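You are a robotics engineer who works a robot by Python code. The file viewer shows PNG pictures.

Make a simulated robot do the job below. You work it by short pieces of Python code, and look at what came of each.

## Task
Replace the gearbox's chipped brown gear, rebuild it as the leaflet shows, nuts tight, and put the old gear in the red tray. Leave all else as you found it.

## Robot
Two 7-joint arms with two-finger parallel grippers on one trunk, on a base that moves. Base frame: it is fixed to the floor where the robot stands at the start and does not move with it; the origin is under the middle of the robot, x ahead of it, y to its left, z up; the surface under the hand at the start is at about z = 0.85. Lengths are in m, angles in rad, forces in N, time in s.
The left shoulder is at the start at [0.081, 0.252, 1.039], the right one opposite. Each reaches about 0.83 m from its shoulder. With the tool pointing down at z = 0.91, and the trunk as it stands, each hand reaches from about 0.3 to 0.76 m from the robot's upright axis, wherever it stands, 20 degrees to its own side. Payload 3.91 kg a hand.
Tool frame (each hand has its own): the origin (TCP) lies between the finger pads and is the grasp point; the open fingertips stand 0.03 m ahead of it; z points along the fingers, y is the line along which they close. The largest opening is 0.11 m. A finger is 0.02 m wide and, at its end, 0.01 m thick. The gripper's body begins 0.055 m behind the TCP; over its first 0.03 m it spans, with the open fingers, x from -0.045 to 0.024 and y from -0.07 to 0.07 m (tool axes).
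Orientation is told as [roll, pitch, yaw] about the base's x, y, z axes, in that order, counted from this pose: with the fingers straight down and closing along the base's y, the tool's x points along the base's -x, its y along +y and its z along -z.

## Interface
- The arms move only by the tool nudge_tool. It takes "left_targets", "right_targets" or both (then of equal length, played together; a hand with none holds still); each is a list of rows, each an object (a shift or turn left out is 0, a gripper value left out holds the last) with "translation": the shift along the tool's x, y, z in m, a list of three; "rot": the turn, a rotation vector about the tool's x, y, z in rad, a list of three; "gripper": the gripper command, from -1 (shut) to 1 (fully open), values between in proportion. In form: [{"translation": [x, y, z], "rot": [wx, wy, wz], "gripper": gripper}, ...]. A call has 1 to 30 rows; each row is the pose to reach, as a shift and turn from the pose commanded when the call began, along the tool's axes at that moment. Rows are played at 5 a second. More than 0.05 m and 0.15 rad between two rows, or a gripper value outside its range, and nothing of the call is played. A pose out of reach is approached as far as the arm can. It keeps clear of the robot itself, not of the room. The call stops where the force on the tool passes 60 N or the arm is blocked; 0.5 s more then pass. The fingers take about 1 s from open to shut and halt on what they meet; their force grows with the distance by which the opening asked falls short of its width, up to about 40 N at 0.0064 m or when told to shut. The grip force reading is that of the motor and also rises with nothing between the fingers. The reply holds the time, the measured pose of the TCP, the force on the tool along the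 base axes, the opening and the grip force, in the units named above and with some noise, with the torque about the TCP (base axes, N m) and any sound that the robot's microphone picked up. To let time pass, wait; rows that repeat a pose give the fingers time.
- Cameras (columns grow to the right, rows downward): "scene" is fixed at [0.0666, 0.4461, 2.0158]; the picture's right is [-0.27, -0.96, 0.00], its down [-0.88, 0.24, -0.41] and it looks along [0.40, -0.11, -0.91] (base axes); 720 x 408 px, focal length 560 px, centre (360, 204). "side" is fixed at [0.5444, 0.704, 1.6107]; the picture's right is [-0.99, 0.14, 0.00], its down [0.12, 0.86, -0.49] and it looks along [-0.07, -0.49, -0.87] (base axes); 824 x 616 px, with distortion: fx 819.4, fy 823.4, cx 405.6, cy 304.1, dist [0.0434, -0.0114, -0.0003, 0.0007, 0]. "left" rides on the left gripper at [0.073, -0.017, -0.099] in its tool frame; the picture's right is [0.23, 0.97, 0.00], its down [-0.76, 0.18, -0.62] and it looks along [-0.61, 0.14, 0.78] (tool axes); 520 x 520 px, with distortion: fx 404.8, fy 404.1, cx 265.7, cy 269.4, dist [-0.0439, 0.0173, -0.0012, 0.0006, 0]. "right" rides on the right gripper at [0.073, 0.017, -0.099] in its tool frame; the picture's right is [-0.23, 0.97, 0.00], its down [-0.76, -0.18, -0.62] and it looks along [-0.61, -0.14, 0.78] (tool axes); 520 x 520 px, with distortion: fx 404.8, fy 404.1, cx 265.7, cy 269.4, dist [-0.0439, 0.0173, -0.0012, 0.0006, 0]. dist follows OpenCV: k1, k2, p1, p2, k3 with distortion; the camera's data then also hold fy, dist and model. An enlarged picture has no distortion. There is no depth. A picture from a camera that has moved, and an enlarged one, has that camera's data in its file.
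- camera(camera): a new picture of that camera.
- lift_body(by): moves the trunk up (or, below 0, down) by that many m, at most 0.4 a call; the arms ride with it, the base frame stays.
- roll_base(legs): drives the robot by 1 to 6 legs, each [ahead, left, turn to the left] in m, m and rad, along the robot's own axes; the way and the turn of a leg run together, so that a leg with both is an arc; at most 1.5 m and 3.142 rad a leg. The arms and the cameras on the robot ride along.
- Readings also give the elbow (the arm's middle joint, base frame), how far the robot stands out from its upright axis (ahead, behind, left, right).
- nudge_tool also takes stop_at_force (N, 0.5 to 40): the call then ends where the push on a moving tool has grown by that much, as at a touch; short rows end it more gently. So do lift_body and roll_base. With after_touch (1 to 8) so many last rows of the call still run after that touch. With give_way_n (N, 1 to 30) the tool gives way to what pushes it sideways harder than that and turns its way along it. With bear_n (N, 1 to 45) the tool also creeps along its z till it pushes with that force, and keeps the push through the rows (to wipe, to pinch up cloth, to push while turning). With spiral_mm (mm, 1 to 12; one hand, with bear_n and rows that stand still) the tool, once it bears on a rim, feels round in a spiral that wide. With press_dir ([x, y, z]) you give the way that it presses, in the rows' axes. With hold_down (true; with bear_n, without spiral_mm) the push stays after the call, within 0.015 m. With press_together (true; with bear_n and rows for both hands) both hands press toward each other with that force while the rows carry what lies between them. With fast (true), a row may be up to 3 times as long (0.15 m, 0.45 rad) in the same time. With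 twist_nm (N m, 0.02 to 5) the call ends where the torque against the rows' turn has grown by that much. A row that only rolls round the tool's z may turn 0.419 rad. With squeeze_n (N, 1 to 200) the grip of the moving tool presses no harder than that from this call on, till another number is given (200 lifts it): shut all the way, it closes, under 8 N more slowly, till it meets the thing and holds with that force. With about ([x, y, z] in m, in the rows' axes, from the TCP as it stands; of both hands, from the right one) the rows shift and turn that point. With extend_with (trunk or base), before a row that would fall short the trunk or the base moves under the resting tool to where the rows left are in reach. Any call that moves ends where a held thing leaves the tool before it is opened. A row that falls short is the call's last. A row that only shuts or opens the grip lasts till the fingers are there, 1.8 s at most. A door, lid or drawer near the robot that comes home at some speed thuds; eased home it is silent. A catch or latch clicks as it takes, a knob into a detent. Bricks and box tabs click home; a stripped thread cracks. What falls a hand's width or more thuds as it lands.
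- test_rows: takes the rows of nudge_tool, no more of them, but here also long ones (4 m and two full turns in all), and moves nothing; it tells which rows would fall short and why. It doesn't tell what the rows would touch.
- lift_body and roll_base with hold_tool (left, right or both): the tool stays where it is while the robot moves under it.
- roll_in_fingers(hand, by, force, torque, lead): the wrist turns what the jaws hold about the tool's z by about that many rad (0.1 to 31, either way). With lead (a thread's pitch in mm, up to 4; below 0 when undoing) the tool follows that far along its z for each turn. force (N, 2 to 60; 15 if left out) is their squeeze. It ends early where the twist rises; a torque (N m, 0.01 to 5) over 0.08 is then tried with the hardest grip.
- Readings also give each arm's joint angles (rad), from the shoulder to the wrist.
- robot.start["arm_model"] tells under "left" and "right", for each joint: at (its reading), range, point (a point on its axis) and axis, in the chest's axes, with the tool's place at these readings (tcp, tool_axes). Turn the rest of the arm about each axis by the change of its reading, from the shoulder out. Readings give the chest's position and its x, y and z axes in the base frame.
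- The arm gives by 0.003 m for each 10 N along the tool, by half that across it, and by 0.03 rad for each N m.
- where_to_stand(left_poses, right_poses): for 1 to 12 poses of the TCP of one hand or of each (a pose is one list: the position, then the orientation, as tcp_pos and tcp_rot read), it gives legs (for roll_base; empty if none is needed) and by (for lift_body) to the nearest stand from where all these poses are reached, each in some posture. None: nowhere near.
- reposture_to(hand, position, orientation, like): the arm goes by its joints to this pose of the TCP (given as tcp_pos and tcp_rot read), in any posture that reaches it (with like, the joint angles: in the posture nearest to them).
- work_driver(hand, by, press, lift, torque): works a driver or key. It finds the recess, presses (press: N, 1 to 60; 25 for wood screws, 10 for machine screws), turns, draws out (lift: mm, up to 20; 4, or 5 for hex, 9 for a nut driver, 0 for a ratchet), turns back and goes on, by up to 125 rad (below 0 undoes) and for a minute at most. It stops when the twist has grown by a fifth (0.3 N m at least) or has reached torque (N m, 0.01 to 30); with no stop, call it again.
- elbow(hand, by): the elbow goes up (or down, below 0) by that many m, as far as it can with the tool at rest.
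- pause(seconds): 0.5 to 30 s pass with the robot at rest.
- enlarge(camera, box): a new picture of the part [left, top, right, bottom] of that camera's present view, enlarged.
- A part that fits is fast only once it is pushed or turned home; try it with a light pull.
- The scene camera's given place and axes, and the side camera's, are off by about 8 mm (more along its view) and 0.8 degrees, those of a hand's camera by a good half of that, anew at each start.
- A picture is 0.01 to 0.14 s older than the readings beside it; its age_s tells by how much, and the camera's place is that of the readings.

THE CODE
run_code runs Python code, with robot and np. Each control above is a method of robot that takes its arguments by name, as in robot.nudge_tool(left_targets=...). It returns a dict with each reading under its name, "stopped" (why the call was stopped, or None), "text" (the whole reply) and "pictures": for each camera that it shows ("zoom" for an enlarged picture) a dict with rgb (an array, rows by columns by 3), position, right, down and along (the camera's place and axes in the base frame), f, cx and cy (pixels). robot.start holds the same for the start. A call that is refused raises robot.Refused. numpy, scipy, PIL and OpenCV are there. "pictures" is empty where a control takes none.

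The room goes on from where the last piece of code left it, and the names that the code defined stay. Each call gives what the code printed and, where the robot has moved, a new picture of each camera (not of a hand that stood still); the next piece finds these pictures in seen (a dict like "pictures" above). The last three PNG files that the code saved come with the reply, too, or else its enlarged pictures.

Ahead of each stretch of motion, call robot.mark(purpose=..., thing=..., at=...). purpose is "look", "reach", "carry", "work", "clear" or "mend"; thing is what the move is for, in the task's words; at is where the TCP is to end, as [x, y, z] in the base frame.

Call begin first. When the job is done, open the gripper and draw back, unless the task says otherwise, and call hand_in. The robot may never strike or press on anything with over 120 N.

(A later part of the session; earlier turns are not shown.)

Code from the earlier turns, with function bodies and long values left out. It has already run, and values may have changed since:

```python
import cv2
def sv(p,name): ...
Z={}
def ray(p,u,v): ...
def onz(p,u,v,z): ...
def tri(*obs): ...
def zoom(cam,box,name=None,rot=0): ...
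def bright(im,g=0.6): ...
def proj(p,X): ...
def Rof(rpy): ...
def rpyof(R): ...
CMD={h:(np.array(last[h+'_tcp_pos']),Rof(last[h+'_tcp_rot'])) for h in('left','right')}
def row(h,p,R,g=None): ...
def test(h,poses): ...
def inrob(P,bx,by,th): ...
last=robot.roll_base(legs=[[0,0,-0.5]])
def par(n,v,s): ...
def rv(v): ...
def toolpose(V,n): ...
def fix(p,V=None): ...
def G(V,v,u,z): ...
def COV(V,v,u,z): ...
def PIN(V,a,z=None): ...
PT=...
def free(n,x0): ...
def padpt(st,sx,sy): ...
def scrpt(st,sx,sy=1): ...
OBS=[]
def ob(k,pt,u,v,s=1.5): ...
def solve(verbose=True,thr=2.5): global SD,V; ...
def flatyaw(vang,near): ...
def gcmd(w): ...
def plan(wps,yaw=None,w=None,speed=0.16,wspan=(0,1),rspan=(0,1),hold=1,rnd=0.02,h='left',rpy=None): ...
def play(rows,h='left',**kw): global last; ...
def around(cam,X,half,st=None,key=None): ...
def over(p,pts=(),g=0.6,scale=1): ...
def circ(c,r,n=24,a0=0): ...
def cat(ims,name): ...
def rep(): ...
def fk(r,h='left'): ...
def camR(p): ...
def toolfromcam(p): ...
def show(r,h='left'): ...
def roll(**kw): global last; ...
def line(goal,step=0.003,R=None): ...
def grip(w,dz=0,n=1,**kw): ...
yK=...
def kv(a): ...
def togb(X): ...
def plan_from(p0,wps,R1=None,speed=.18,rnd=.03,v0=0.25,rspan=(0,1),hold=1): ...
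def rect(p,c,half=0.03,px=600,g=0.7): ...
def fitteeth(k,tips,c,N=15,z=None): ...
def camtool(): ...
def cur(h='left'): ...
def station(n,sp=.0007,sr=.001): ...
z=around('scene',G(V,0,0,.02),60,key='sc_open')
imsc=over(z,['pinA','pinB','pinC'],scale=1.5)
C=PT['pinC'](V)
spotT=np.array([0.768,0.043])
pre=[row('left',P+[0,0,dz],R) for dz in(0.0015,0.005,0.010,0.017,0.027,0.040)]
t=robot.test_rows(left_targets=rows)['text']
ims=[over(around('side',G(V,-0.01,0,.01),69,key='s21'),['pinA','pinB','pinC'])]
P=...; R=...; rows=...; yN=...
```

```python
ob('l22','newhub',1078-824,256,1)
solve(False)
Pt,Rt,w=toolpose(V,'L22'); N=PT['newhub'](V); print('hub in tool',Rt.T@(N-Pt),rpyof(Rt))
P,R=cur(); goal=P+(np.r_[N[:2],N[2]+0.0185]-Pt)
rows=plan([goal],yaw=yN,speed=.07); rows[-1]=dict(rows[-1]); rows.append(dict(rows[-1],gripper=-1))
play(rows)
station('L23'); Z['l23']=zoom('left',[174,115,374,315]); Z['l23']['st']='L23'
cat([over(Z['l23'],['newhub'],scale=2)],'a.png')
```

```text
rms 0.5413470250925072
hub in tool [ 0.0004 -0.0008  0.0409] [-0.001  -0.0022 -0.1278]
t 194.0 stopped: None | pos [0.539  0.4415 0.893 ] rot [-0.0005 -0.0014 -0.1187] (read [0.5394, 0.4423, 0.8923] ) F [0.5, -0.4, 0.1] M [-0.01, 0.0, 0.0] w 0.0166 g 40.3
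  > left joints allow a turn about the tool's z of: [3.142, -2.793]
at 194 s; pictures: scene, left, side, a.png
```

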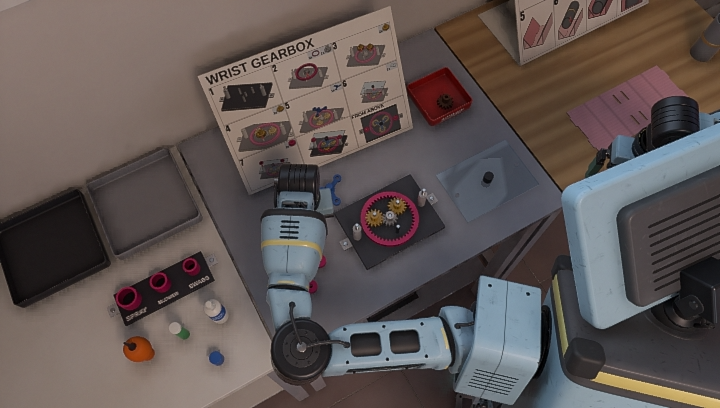

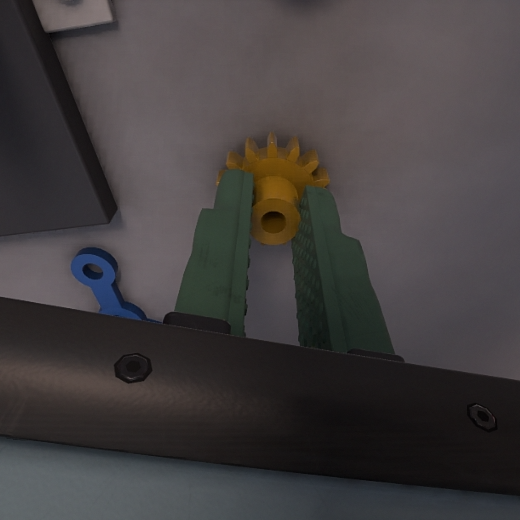

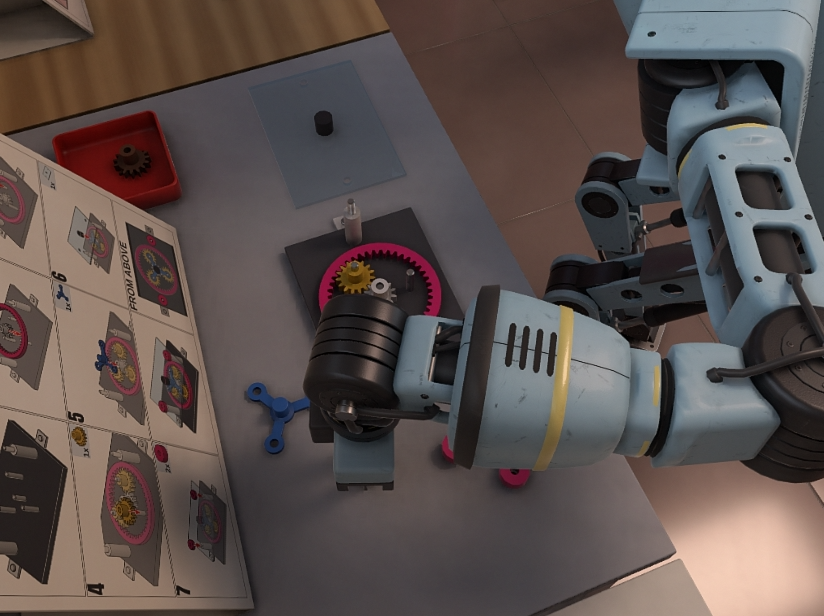

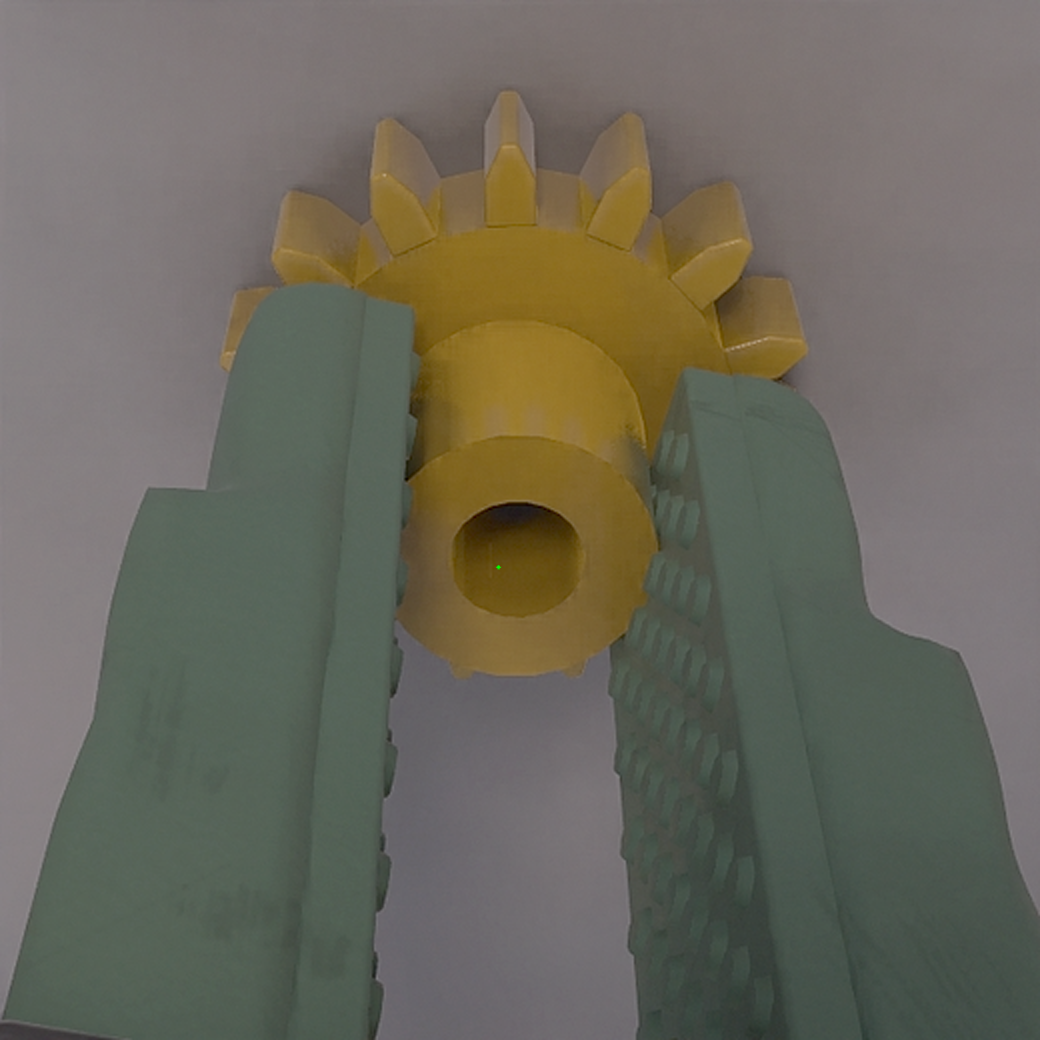

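```python
Pt,Rt,w=toolpose(V,'L23'); zh=PT['newhub'](V)[2]
c=onz(fix(Z['l23']),518.5/2,559.5/2,zh); g_tool=Rt.T@(c-Pt); print('hub top in tool',g_tool)
c2=c.copy(); c2[2]=.86
x=fitteeth('l23',[(u/2,v/2) for u,v in[(511,146),(637,169),(746,245),(805,348),(383,176),(277,253),(222,358)]],c2)
g_phase=x[2]-rpyof(Rt)[2]
# what ring and sun ask for
Cg=G(V,0,0,.009)
xs=fitteeth('s21',[(420,258),(449,292),(455,337),(436,377),(395,398),(347,407),(298,392),(268,357),(263,312),(283,274)],Cg,N=12)
print('sun tooth off the line to pin C (deg)',(np.degrees(xs[2]-V['gb'][2]-np.pi)+15)%30-15)
want=V['gb'][2]+np.pi
yG=want-g_phase; yG=yG+np.round((yK-yG)/np.radians(24))*np.radians(24); print('yaw',yG)
C=PT['pinC'](V); RG=Rof([0,0,yG]); off=RG@g_tool
goal=np.r_[C[:2]-off[:2],C[2]+0.0425+0.004]
P,R=cur()
robot.mark(purpose='carry',thing='new gear',at=[goal[0],goal[1],0.904])
play(plan([[P[0],P[1],0.997],[goal[0],goal[1],0.997],goal],yaw=yG,rnd=.03,speed=.17,rspan=(.1,.8)))
station('L24')
ims=[over(around('left',PT[n](V),44,'L24','l24'+n),[n]) for n in('boltR','studR','studL')]
cat(ims,'a.png')
Z['l24']=zoom('left',[174,115,374,315]); Z['l24']['st']='L24'
cat([over(Z['l24'],['pinC','pinA','pinB']),over(around('side',C,69,key='s24'),['pinC'])],'b.png')
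```

```text
hub top in tool [0.     0.0001 0.0176]
l23 z 0.8592 r 0.0208 phase 19.98 deg off [0. 0.] rms 0.157
s21 z 0.8710 r 0.0172 phase 14.67 deg off [0. 0.] rms 0.256
sun tooth off the line to pin C (deg) 0.9798641056206634
yaw -0.019106946313284467
t 197.3 stopped: None | pos [0.475  0.2556 0.9411] rot [ 0.0051  0.001  -0.02  ] (read [0.4753, 0.2558, 0.9411] ) F [0.4, 1.0, -0.9] M [-0.02, -0.05, -0.01] w 0.0165 g 39.8
  > left joints allow a turn about the tool's z of: [4.014, -2.443]
at 197 s; pictures: scene, left, side, a.png, b.png
```

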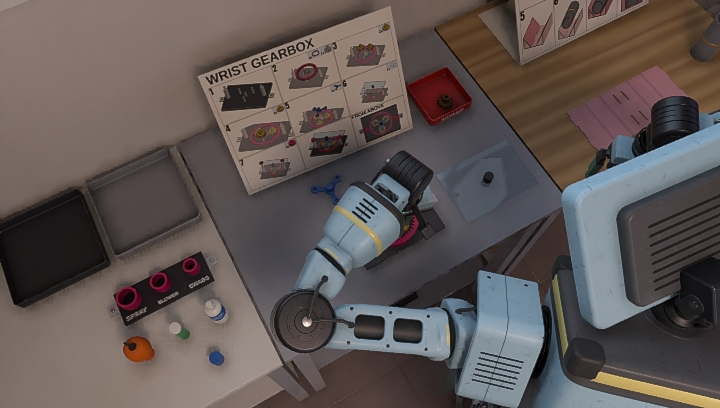

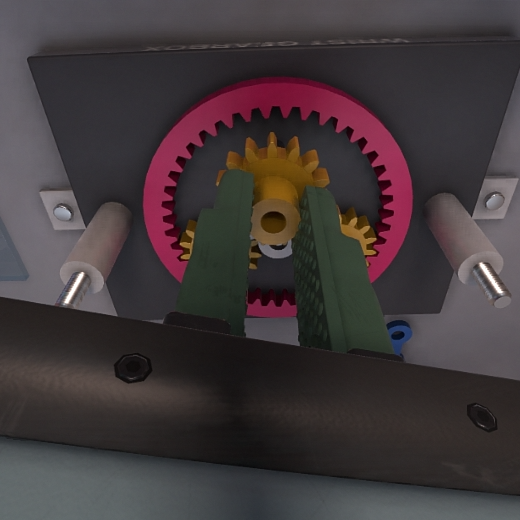

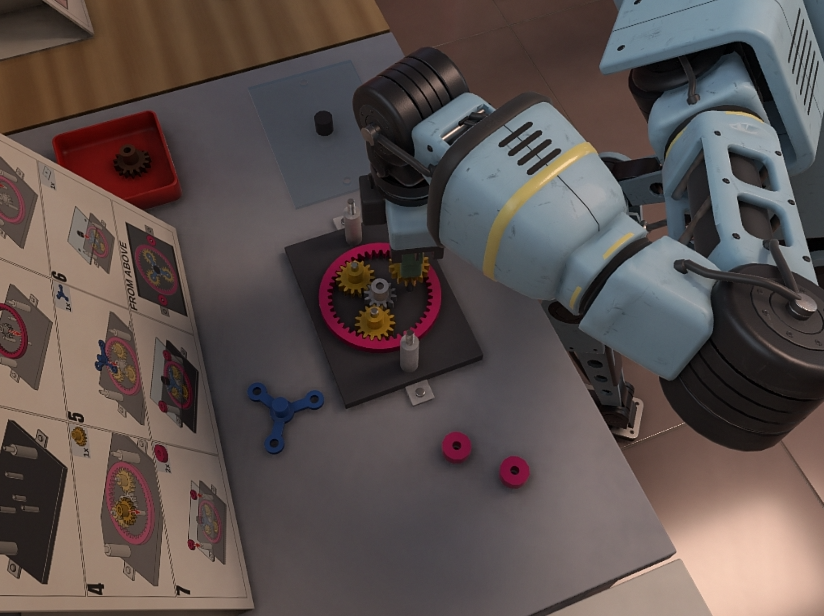

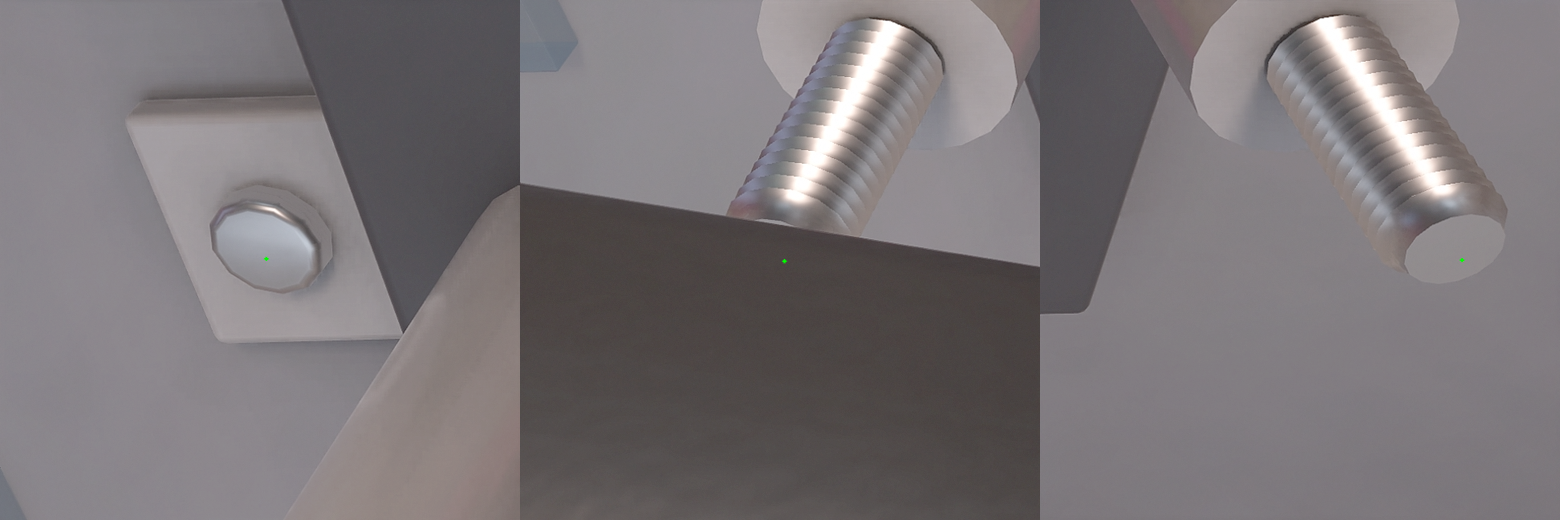

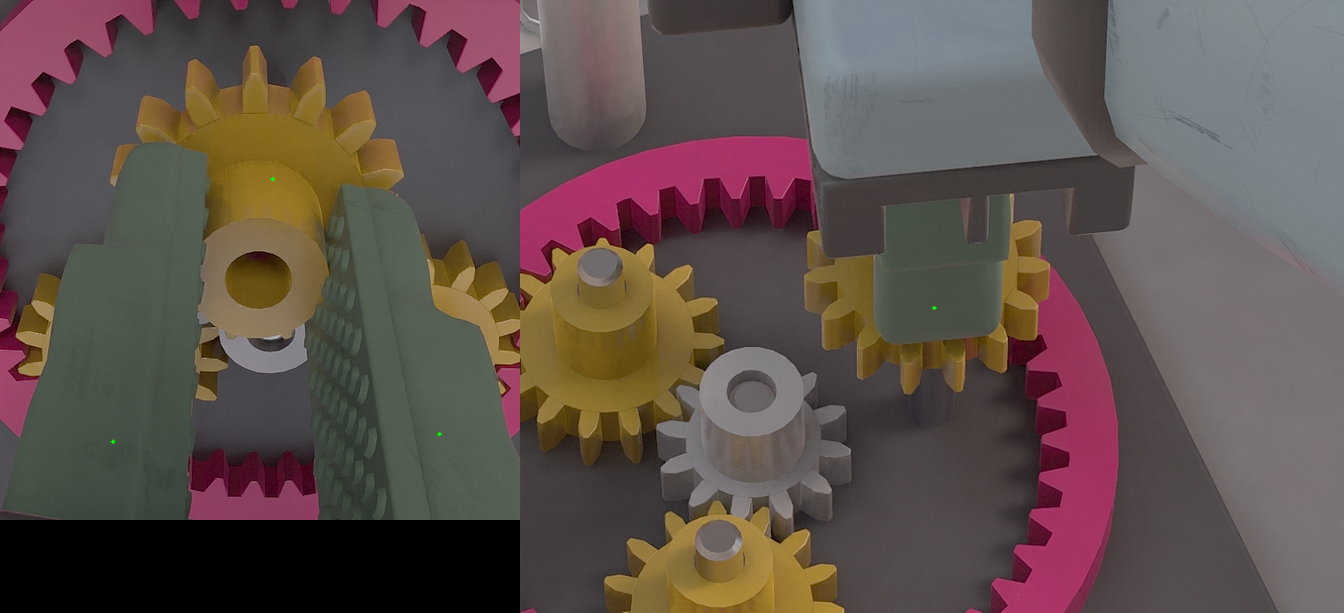

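```python
ob('l24boltR','boltR',265,248,2); ob('l24studL','studL',1454.5-1040,249,1.5); ob('l24studL','b1',1088-1040,312,3)
for n,uv in dict(pinA=(324.5,422),pinB=(206.5,151.5),pinC=(538.5,192.5)).items(): ob('s21',n,*uv,1.2)
solve(False)
Pt,Rt,w=toolpose(V,'L24'); print(Pt,rpyof(Rt))
bot=Pt+Rt@(g_tool+[0,0,0.0245]); print('bore bottom - pin top',bot-PT['pinC'](V))
top=Pt+Rt@(g_tool+[0,0,0.016]); a0=g_phase+rpyof(Rt)[2]
im=over(Z['s24'],[circ(top,0.021,15,a0),circ(top-[0,0,.009],0.021,15,a0)],scale=3)[500:1300,750:1700]
cat([im,over(around('left',PT['boltL'](V),44,'L24','l24boltL'),['boltL'])],'a.png')
```

```text
rms 0.5370676286224689
[0.4753 0.2559 0.9417] [ 0.0049  0.0005 -0.0197]
bore bottom - pin top [ 0.0008 -0.0019  0.0047]
at 197 s; pictures: a.png
```

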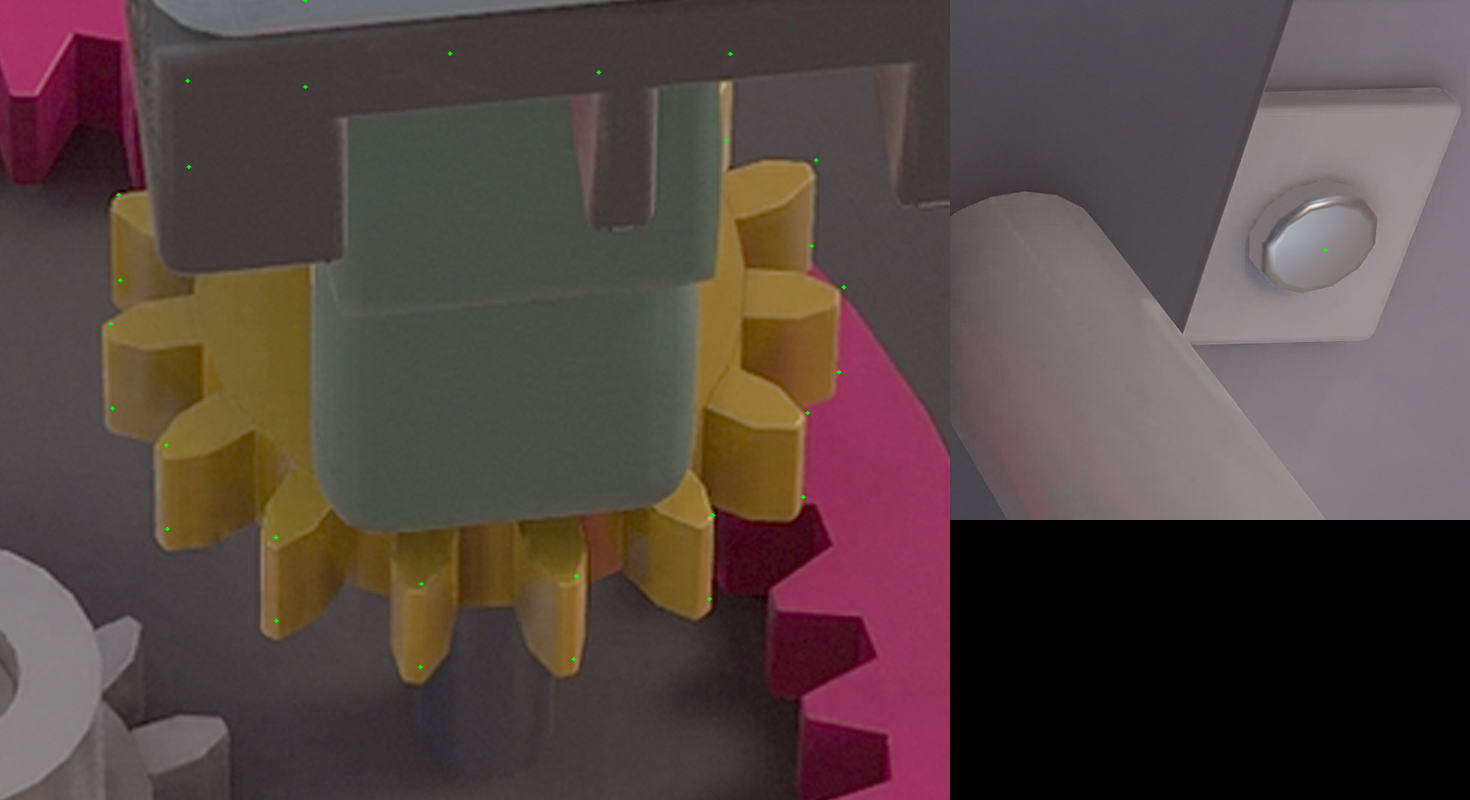

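```python
ob('l24boltL','boltL',1319.5-950,243,2)
def track(kref,name,st,half=44,key=None,r=0.0045):
    # find a flat feature seen in picture kref in a new enlargement, by rectified template matching
    X=PT[name](V); key=key or 'l'+st[1:]+name; z=around('left',X,half,st,key)
    uv0=[o[2] for o in OBS if o[0]==kref and o[1]==name][0]; X0=onz(fix(Z[kref]),*uv0,X[2])
    res=0.00005; n0=int(2*r/res); n1=n0+120
    f=lambda im:cv2.GaussianBlur(cv2.cvtColor(im,cv2.COLOR_RGB2GRAY).astype(np.float32),(0,0),1.5)
    gm=lambda g:np.sqrt(np.hypot(cv2.Sobel(g,cv2.CV_32F,1,0),cv2.Sobel(g,cv2.CV_32F,0,1)))
    T=gm(f(rect(Z[kref],X0,n0*res/2,n0))); I=gm(f(rect(z,X,n1*res/2,n1)))
    m=cv2.matchTemplate(I,T,cv2.TM_CCOEFF_NORMED); i,j=np.unravel_index(m.argmax(),m.shape)
    d=np.array([-(i-60)*res,-(j-60)*res,0]); uv=proj(fix(z),X+d)[0]; print(' track',name,d*1000,round(float(m.max()),2))
    if m.max()>0.5: ob(key,name,*uv,2)
    return over(z,[X+d])
P,R=cur(); CMD['left']=(P,R)
play([row('left',P+[-0.001,0.0018,-0.0005],R),row('left',P+[-0.001,0.0018,-0.002],R)])
station('L25'); ims=[track('l24'+n,n,'L25') for n in('boltR','boltL','studL')]; cat(ims,'a.png')
solve(False)
Pt,Rt,w=toolpose(V,'L25'); print(Pt,rpyof(Rt))
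bot=Pt+Rt@(g_tool+[0,0,0.026]); print('bore bottom - pin top',bot-PT['pinC'](V))
```

```text
t 198.1 stopped: None | pos [0.4742 0.2578 0.9388] rot [ 0.0069 -0.0001 -0.02  ] (read [0.4744, 0.2583, 0.9394] ) F [-0.5, -0.6, -0.6] M [-0.01, 0.01, 0.0] w 0.0165 g 40.0
  > left joints allow a turn about the tool's z of: [4.014, -2.443]
 track boltR [-0.85  0.2   0.  ] 0.96
 track boltL [-1.   -1.15  0.  ] 0.97
 track studL [-0.65 -0.45  0.  ] 0.96
rms 0.5598792221373421
[0.4746 0.258  0.9391] [ 0.0072 -0.0004 -0.0203]
bore bottom - pin top [0.0002 0.0003 0.0006]
at 198 s; pictures: scene, side, a.png
```

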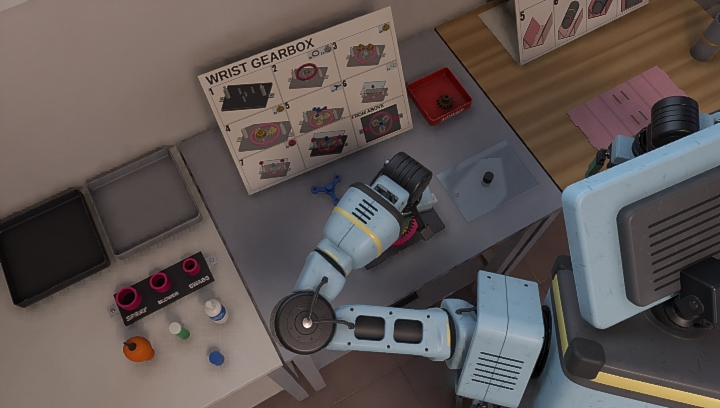

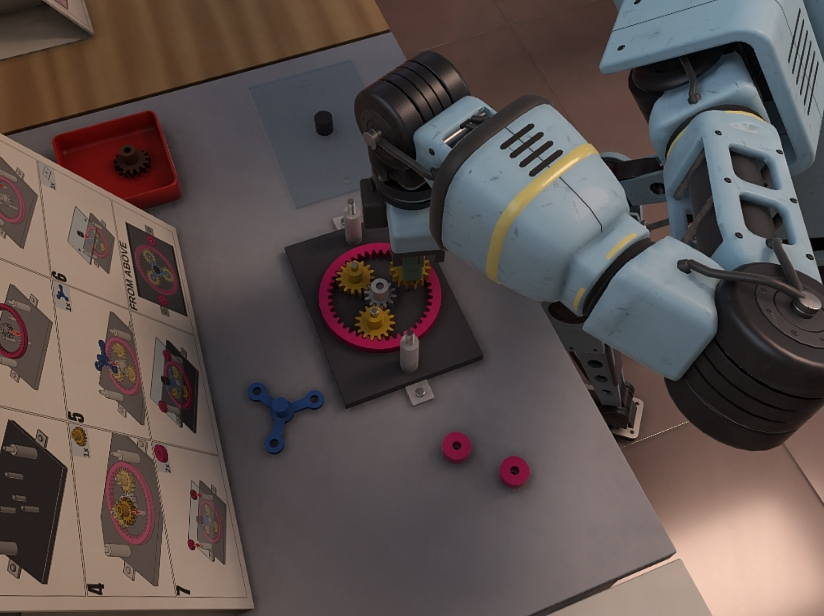

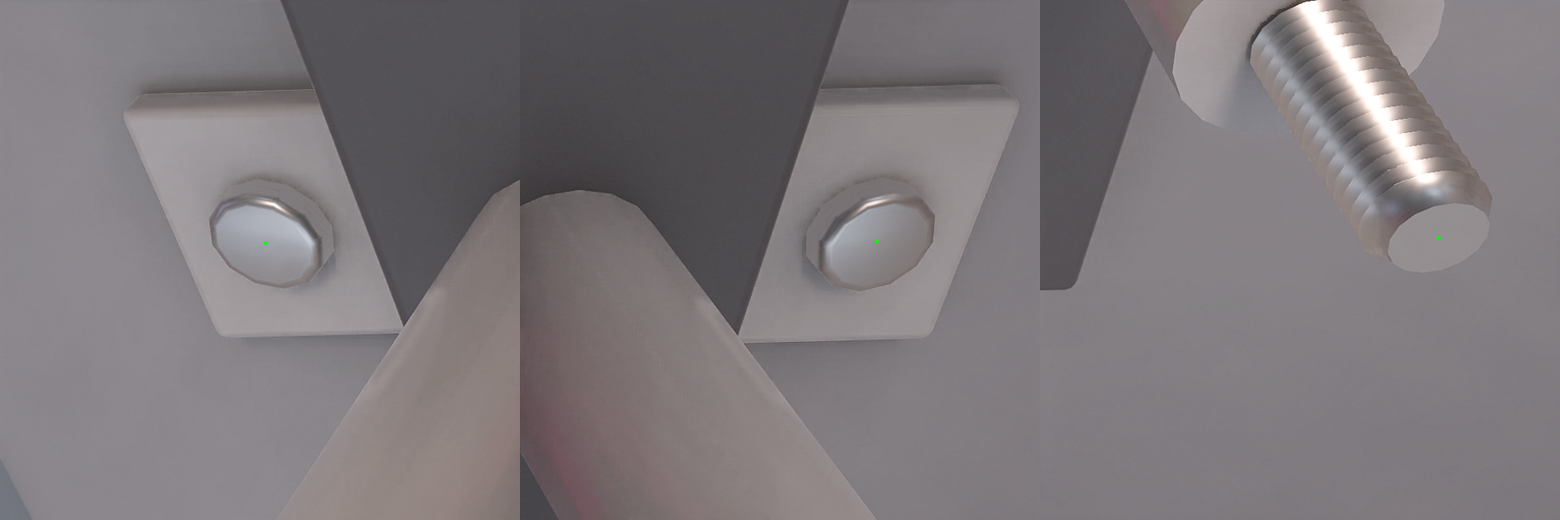

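```python
P,R=cur()
robot.mark(purpose='carry',thing='new gear',at=[P[0],P[1],0.904])
play(line(P+[-0.0002,0,-0.039],0.003,R=Rof([0.003,0,yG])),stop_at_force=7)
station('L26'); around('left',PIN(V,180,.024),100,'L26','l26')
cat([over(Z['l26'],['pinC']),over(Z['l20'],['pinC']),over(around('side',PIN(V,180,.01),69,key='s26'),['pinC'])],'a.png')
```

```text
t 201.6 stopped: stopped in row 14 (left hand): the force on the tool changed by as much as was asked; the commanded pose now lies on the row's line, as far along as the tool got | pos [0.4745 0.2583 0.9057] rot [ 0.0007 -0.003  -0.0188] (read [0.4746, 0.2587, 0.9052] ) F [-0.3, 0.2, 0.2] M [0.01, -0.02, -0.01] w 0.0165 g 40.2
  > left joints allow a turn about the tool's z of: [4.014, -2.094]
  > stopped in row 14 (left hand): the force on the tool changed by as much as was asked; the commanded pose now lies on the row's line, as far along as the tool got
at 202 s; pictures: scene, left, side, a.png
```

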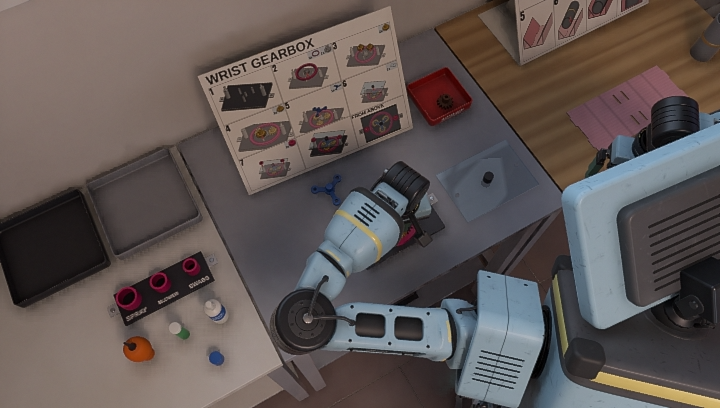

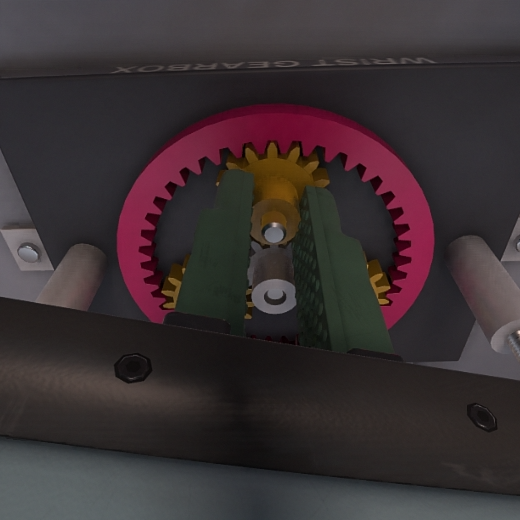

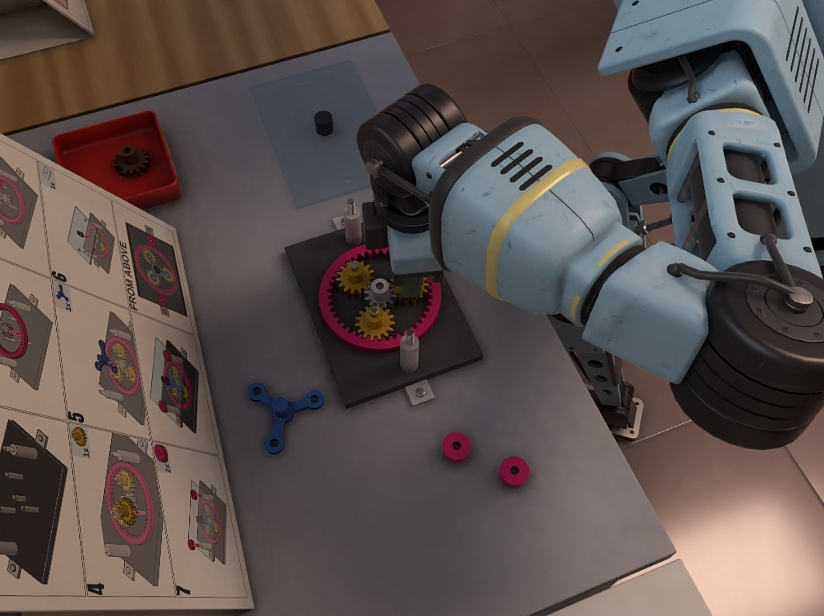

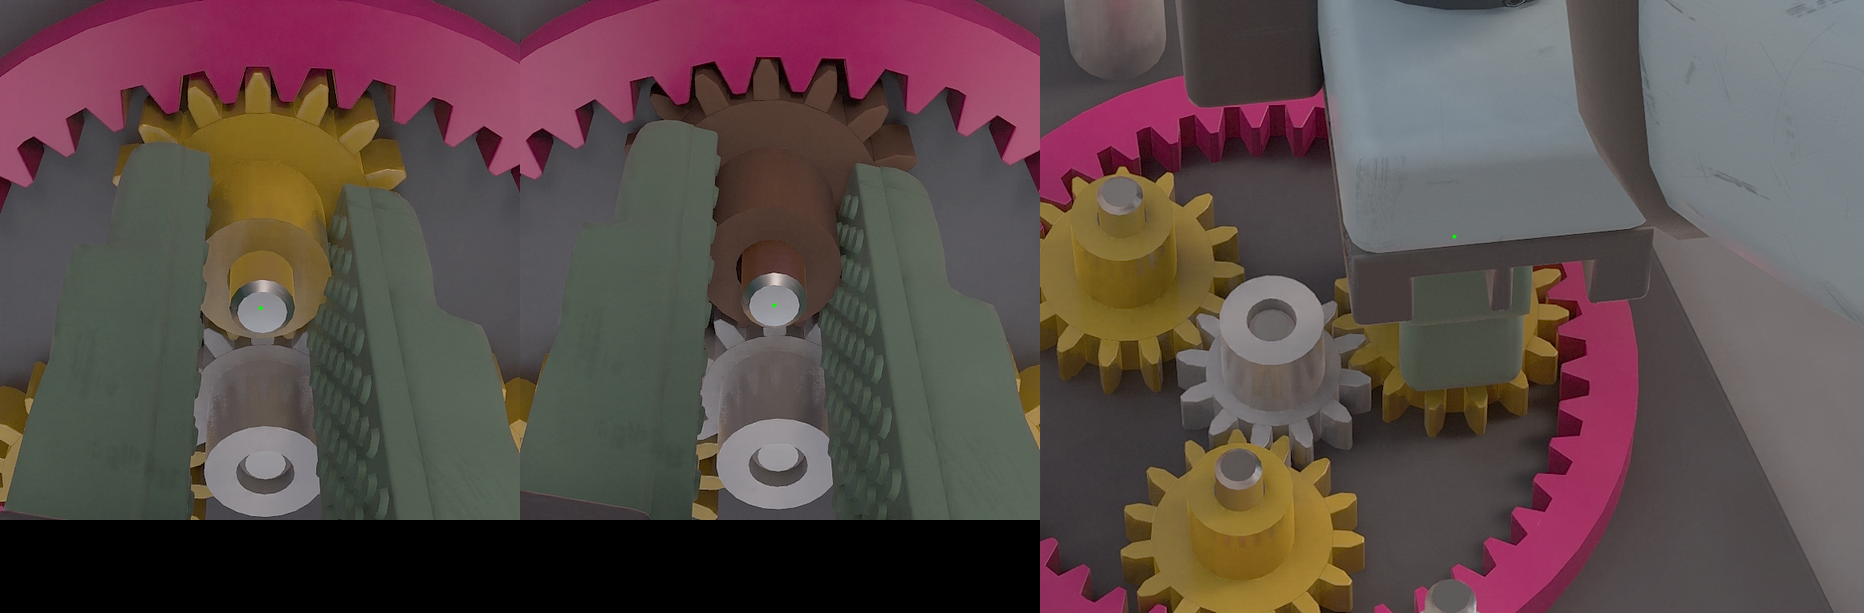

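```python
ob('l26','pinC',262,312,1)
P,R=cur()
robot.mark(purpose='clear',thing='new gear',at=P.tolist())
grip(0.031)
station('L27'); around('left',PIN(V,180,.024),100,'L27','l27')
goal=np.array([0.6195,0.3757,0.8890])
robot.mark(purpose='reach',thing='blue carrier',at=goal.tolist())
play(plan([[P[0],P[1],0.98],[goal[0],goal[1],0.98],goal],yaw=yK,rnd=.025,speed=.18))
station('L28'); Z['l28']=zoom('left',[160,50,390,280]); Z['l28']['st']='L28'
cat([over(Z['l27']),over(Z['l28']),over(Z['l18'])],'a.png')
cat([over(around('scene',G(V,0,0,.02),60,key='sc_new'),scale=1.5)],'b.png')
```

```text
t 202.1 stopped: None | pos [0.4745 0.2583 0.9057] rot [ 0.0008 -0.003  -0.0188] (read [0.4745, 0.2587, 0.9051] ) F [0.1, 0.1, 0.1] M [-0.02, -0.04, 0.0] w 0.0315 g 0.0
  > left joints allow a turn about the tool's z of: [4.014, -2.094]
t 205.2 stopped: None | pos [0.6184 0.3759 0.8879] rot [ 0.0025  0.0043 -0.0191] (read [0.6186, 0.376, 0.8876] ) F [-0.2, 0.7, -0.1] M [0.02, 0.0, 0.0] w 0.0315 g 0.0
  > left joints allow a turn about the tool's z of: [3.316, -2.618]
at 205 s; pictures: scene, left, side, a.png, b.png
```

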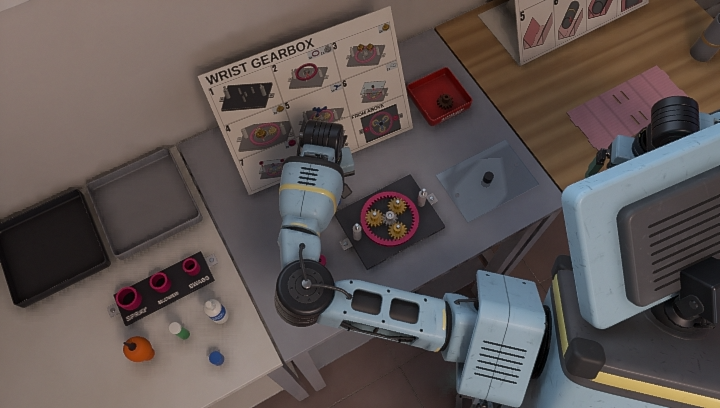

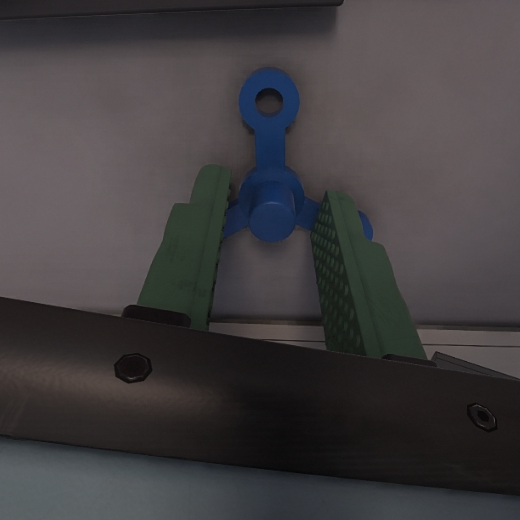

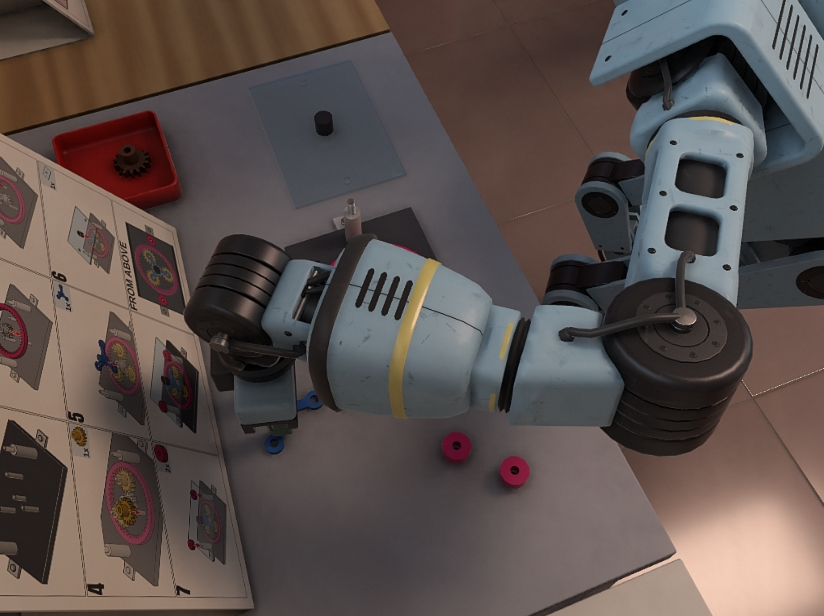

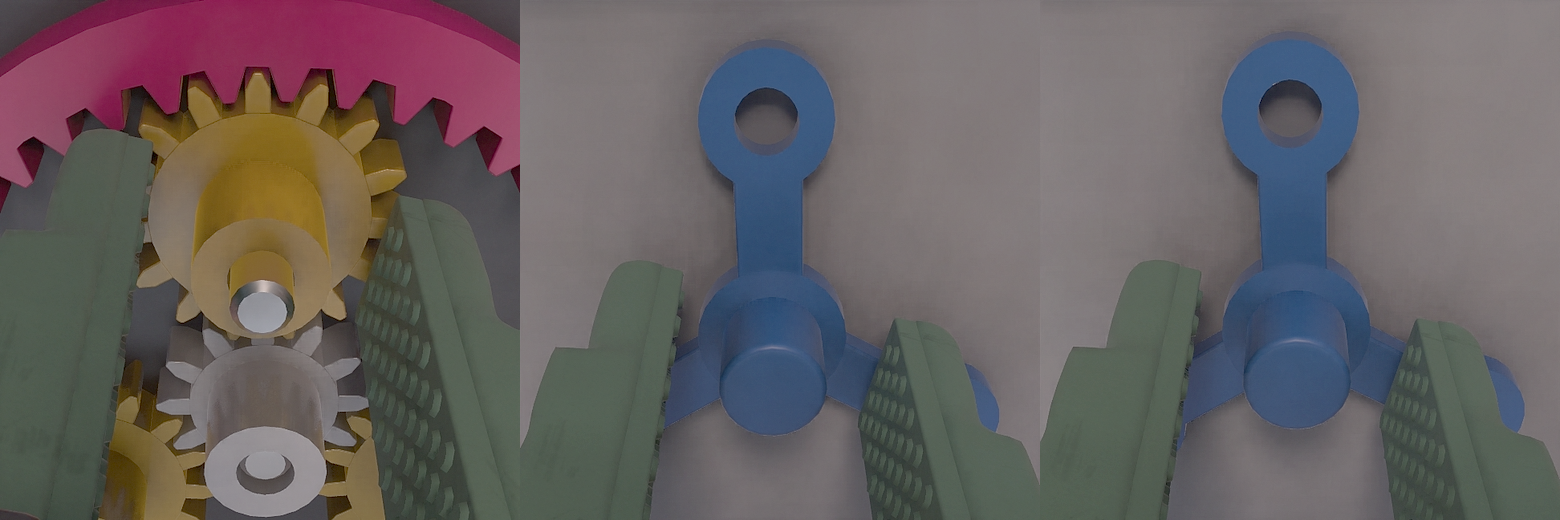

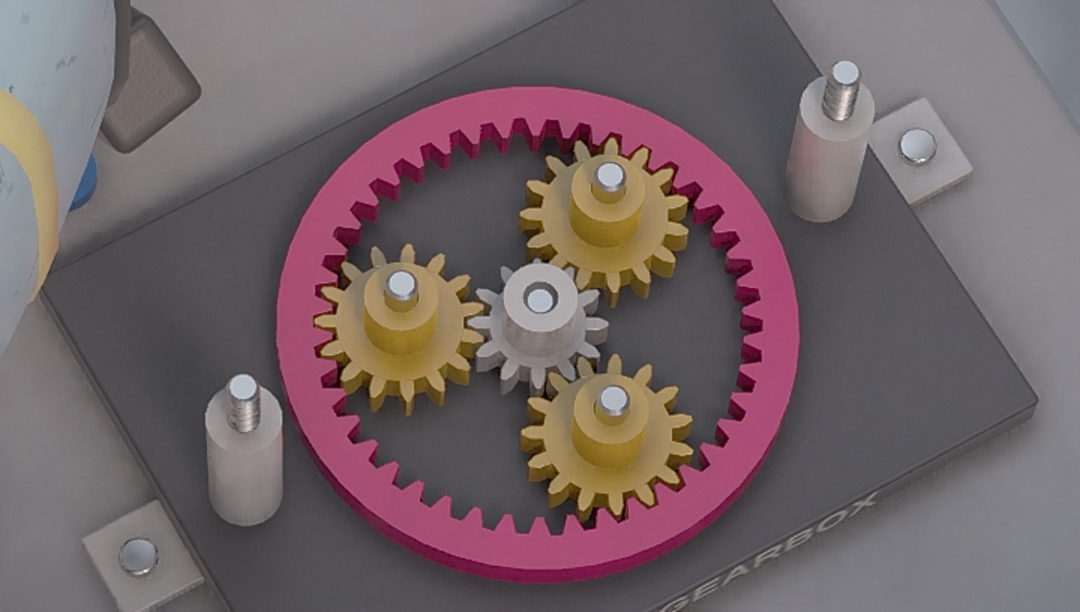

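```python
grip(None)
station('L29'); Z['l29']=zoom('left',[160,50,390,280]); Z['l29']['st']='L29'
P,R=cur(); C=G(V,0,0,0); goal=np.array([C[0]-0.0005,C[1],0.937])
robot.mark(purpose='carry',thing='blue carrier',at=[goal[0],goal[1],0.925])
play(plan([[P[0],P[1],0.985],[goal[0],goal[1],0.985],goal],yaw=yK+0.003,rnd=.03,speed=.15))
station('L30'); Z['l30']=zoom('left',[160,50,390,280]); Z['l30']['st']='L30'
cat([over(Z['l29'],scale=2),over(Z['l30'],['pinA','pinB','pinC'],scale=2)],'a.png')
ims=[track('l15boltR','boltR','L30'),over(around('left',PT['studR'](V),44,'L30','l30studR'),['studR']),over(around('side',G(V,0,0,.035),69,key='s30'),['pinA','pinB','pinC'])]; cat(ims,'b.png')
```

```text
t 206.0 stopped: None | pos [0.6185 0.3756 0.8879] rot [ 0.0017  0.0037 -0.0192] (read [0.6188, 0.3757, 0.8876] ) F [0.2, -0.4, 0.4] M [0.02, -0.04, 0.01] w 0.0142 g 39.8
  > left joints allow a turn about the tool's z of: [3.316, -2.618]
t 209.5 stopped: None | pos [0.5072 0.2661 0.9372] rot [-0.0016  0.0036 -0.0185] (read [0.5076, 0.2666, 0.9373] ) F [-0.4, -0.9, -0.4] M [-0.01, 0.02, -0.01] w 0.0142 g 39.6
  > left joints allow a turn about the tool's z of: [3.84, -2.443]
 track boltR [-0.2   0.15  0.  ] 0.95
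at 210 s; pictures: scene, left, side, b.png
```

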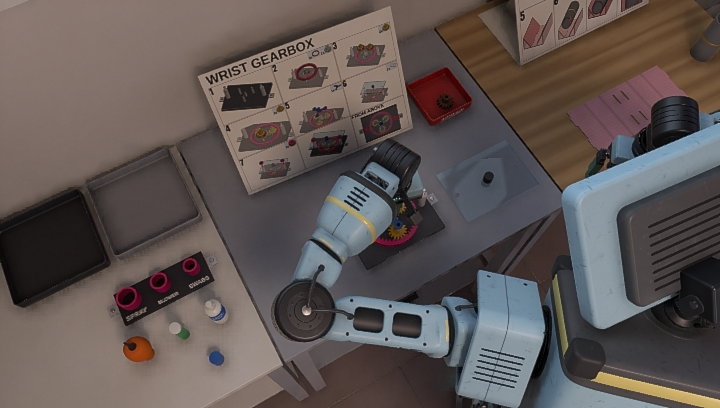

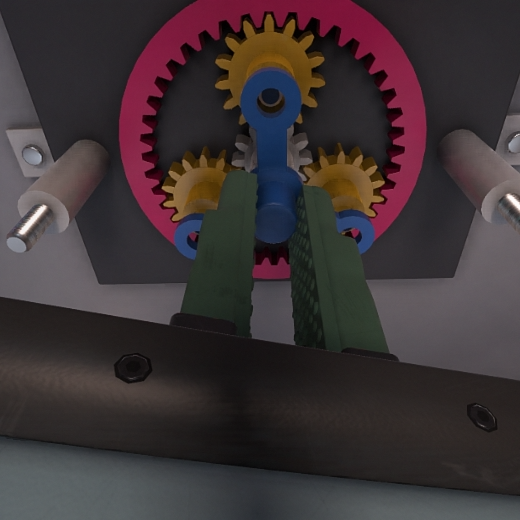

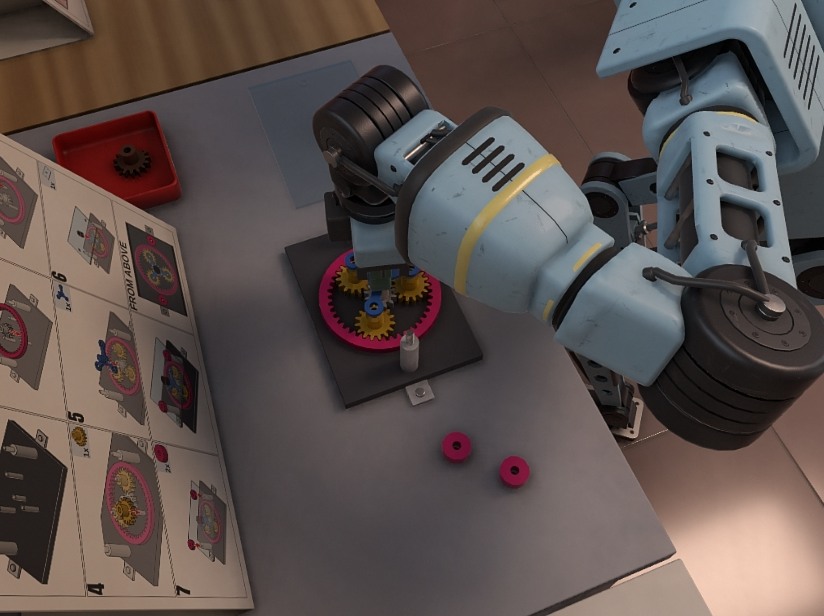

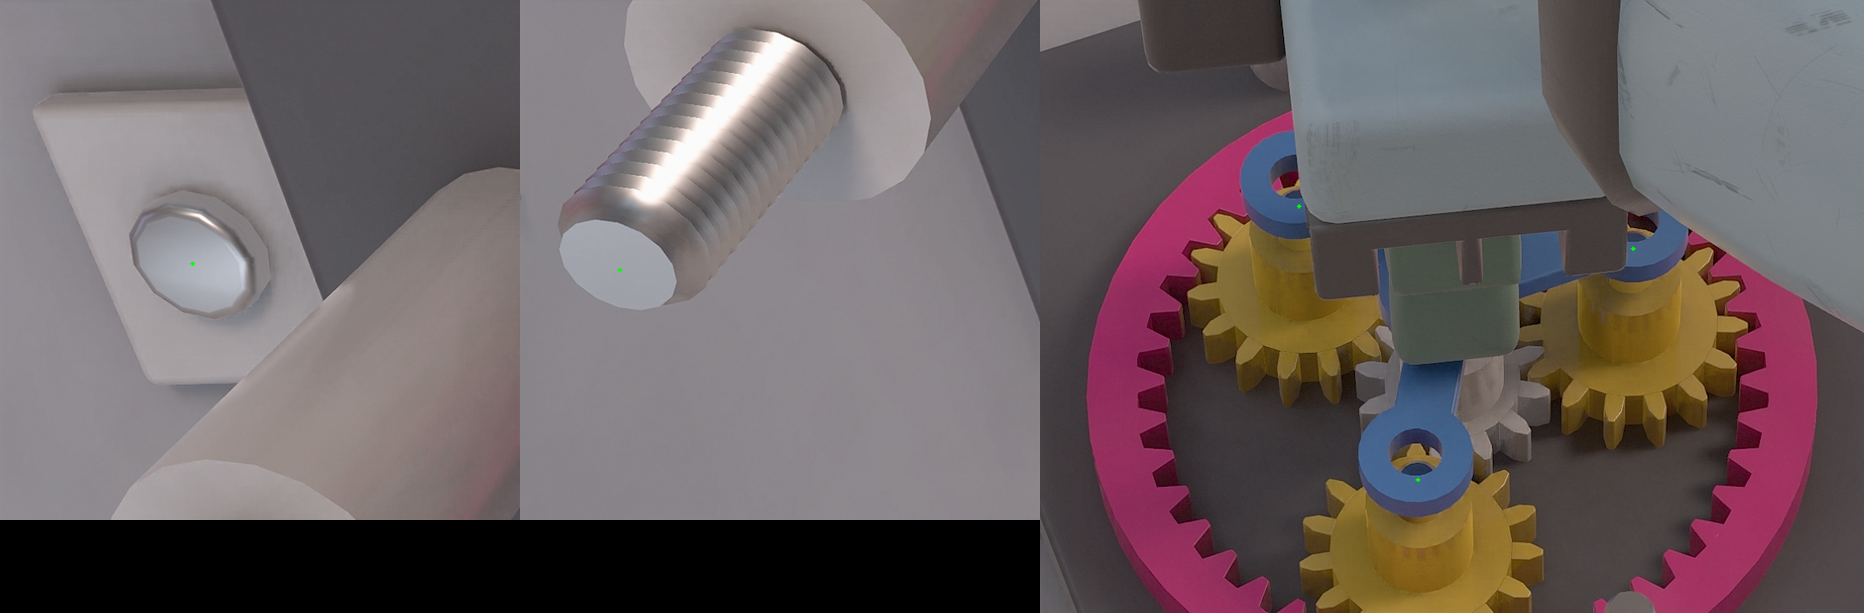

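```python
ob('l30studR','studR',618-520,265,1.5); solve(False)
Pt,Rt,w=toolpose(V,'L30'); print(Pt,rpyof(Rt))
ze=Pt[2]-0.0374+0.005-V['zb'][0]
rings=[circ(PIN(V,a,ze),r,24) for a in(60,-60,180) for r in(0.0046,0.0098)]
NF=[0]
def out(ims):
    NF[0]+=1; cat(ims,'o%d.png'%NF[0])
out([over(Z['l30'],rings,scale=2),over(Z['s30'],rings,scale=2)[150:1100,300:1400]])
```

```text
rms 0.5555373725814124
[0.5073 0.2662 0.9374] [-0.0019  0.0038 -0.0186]
at 210 s; pictures: none, as the robot has not moved
```

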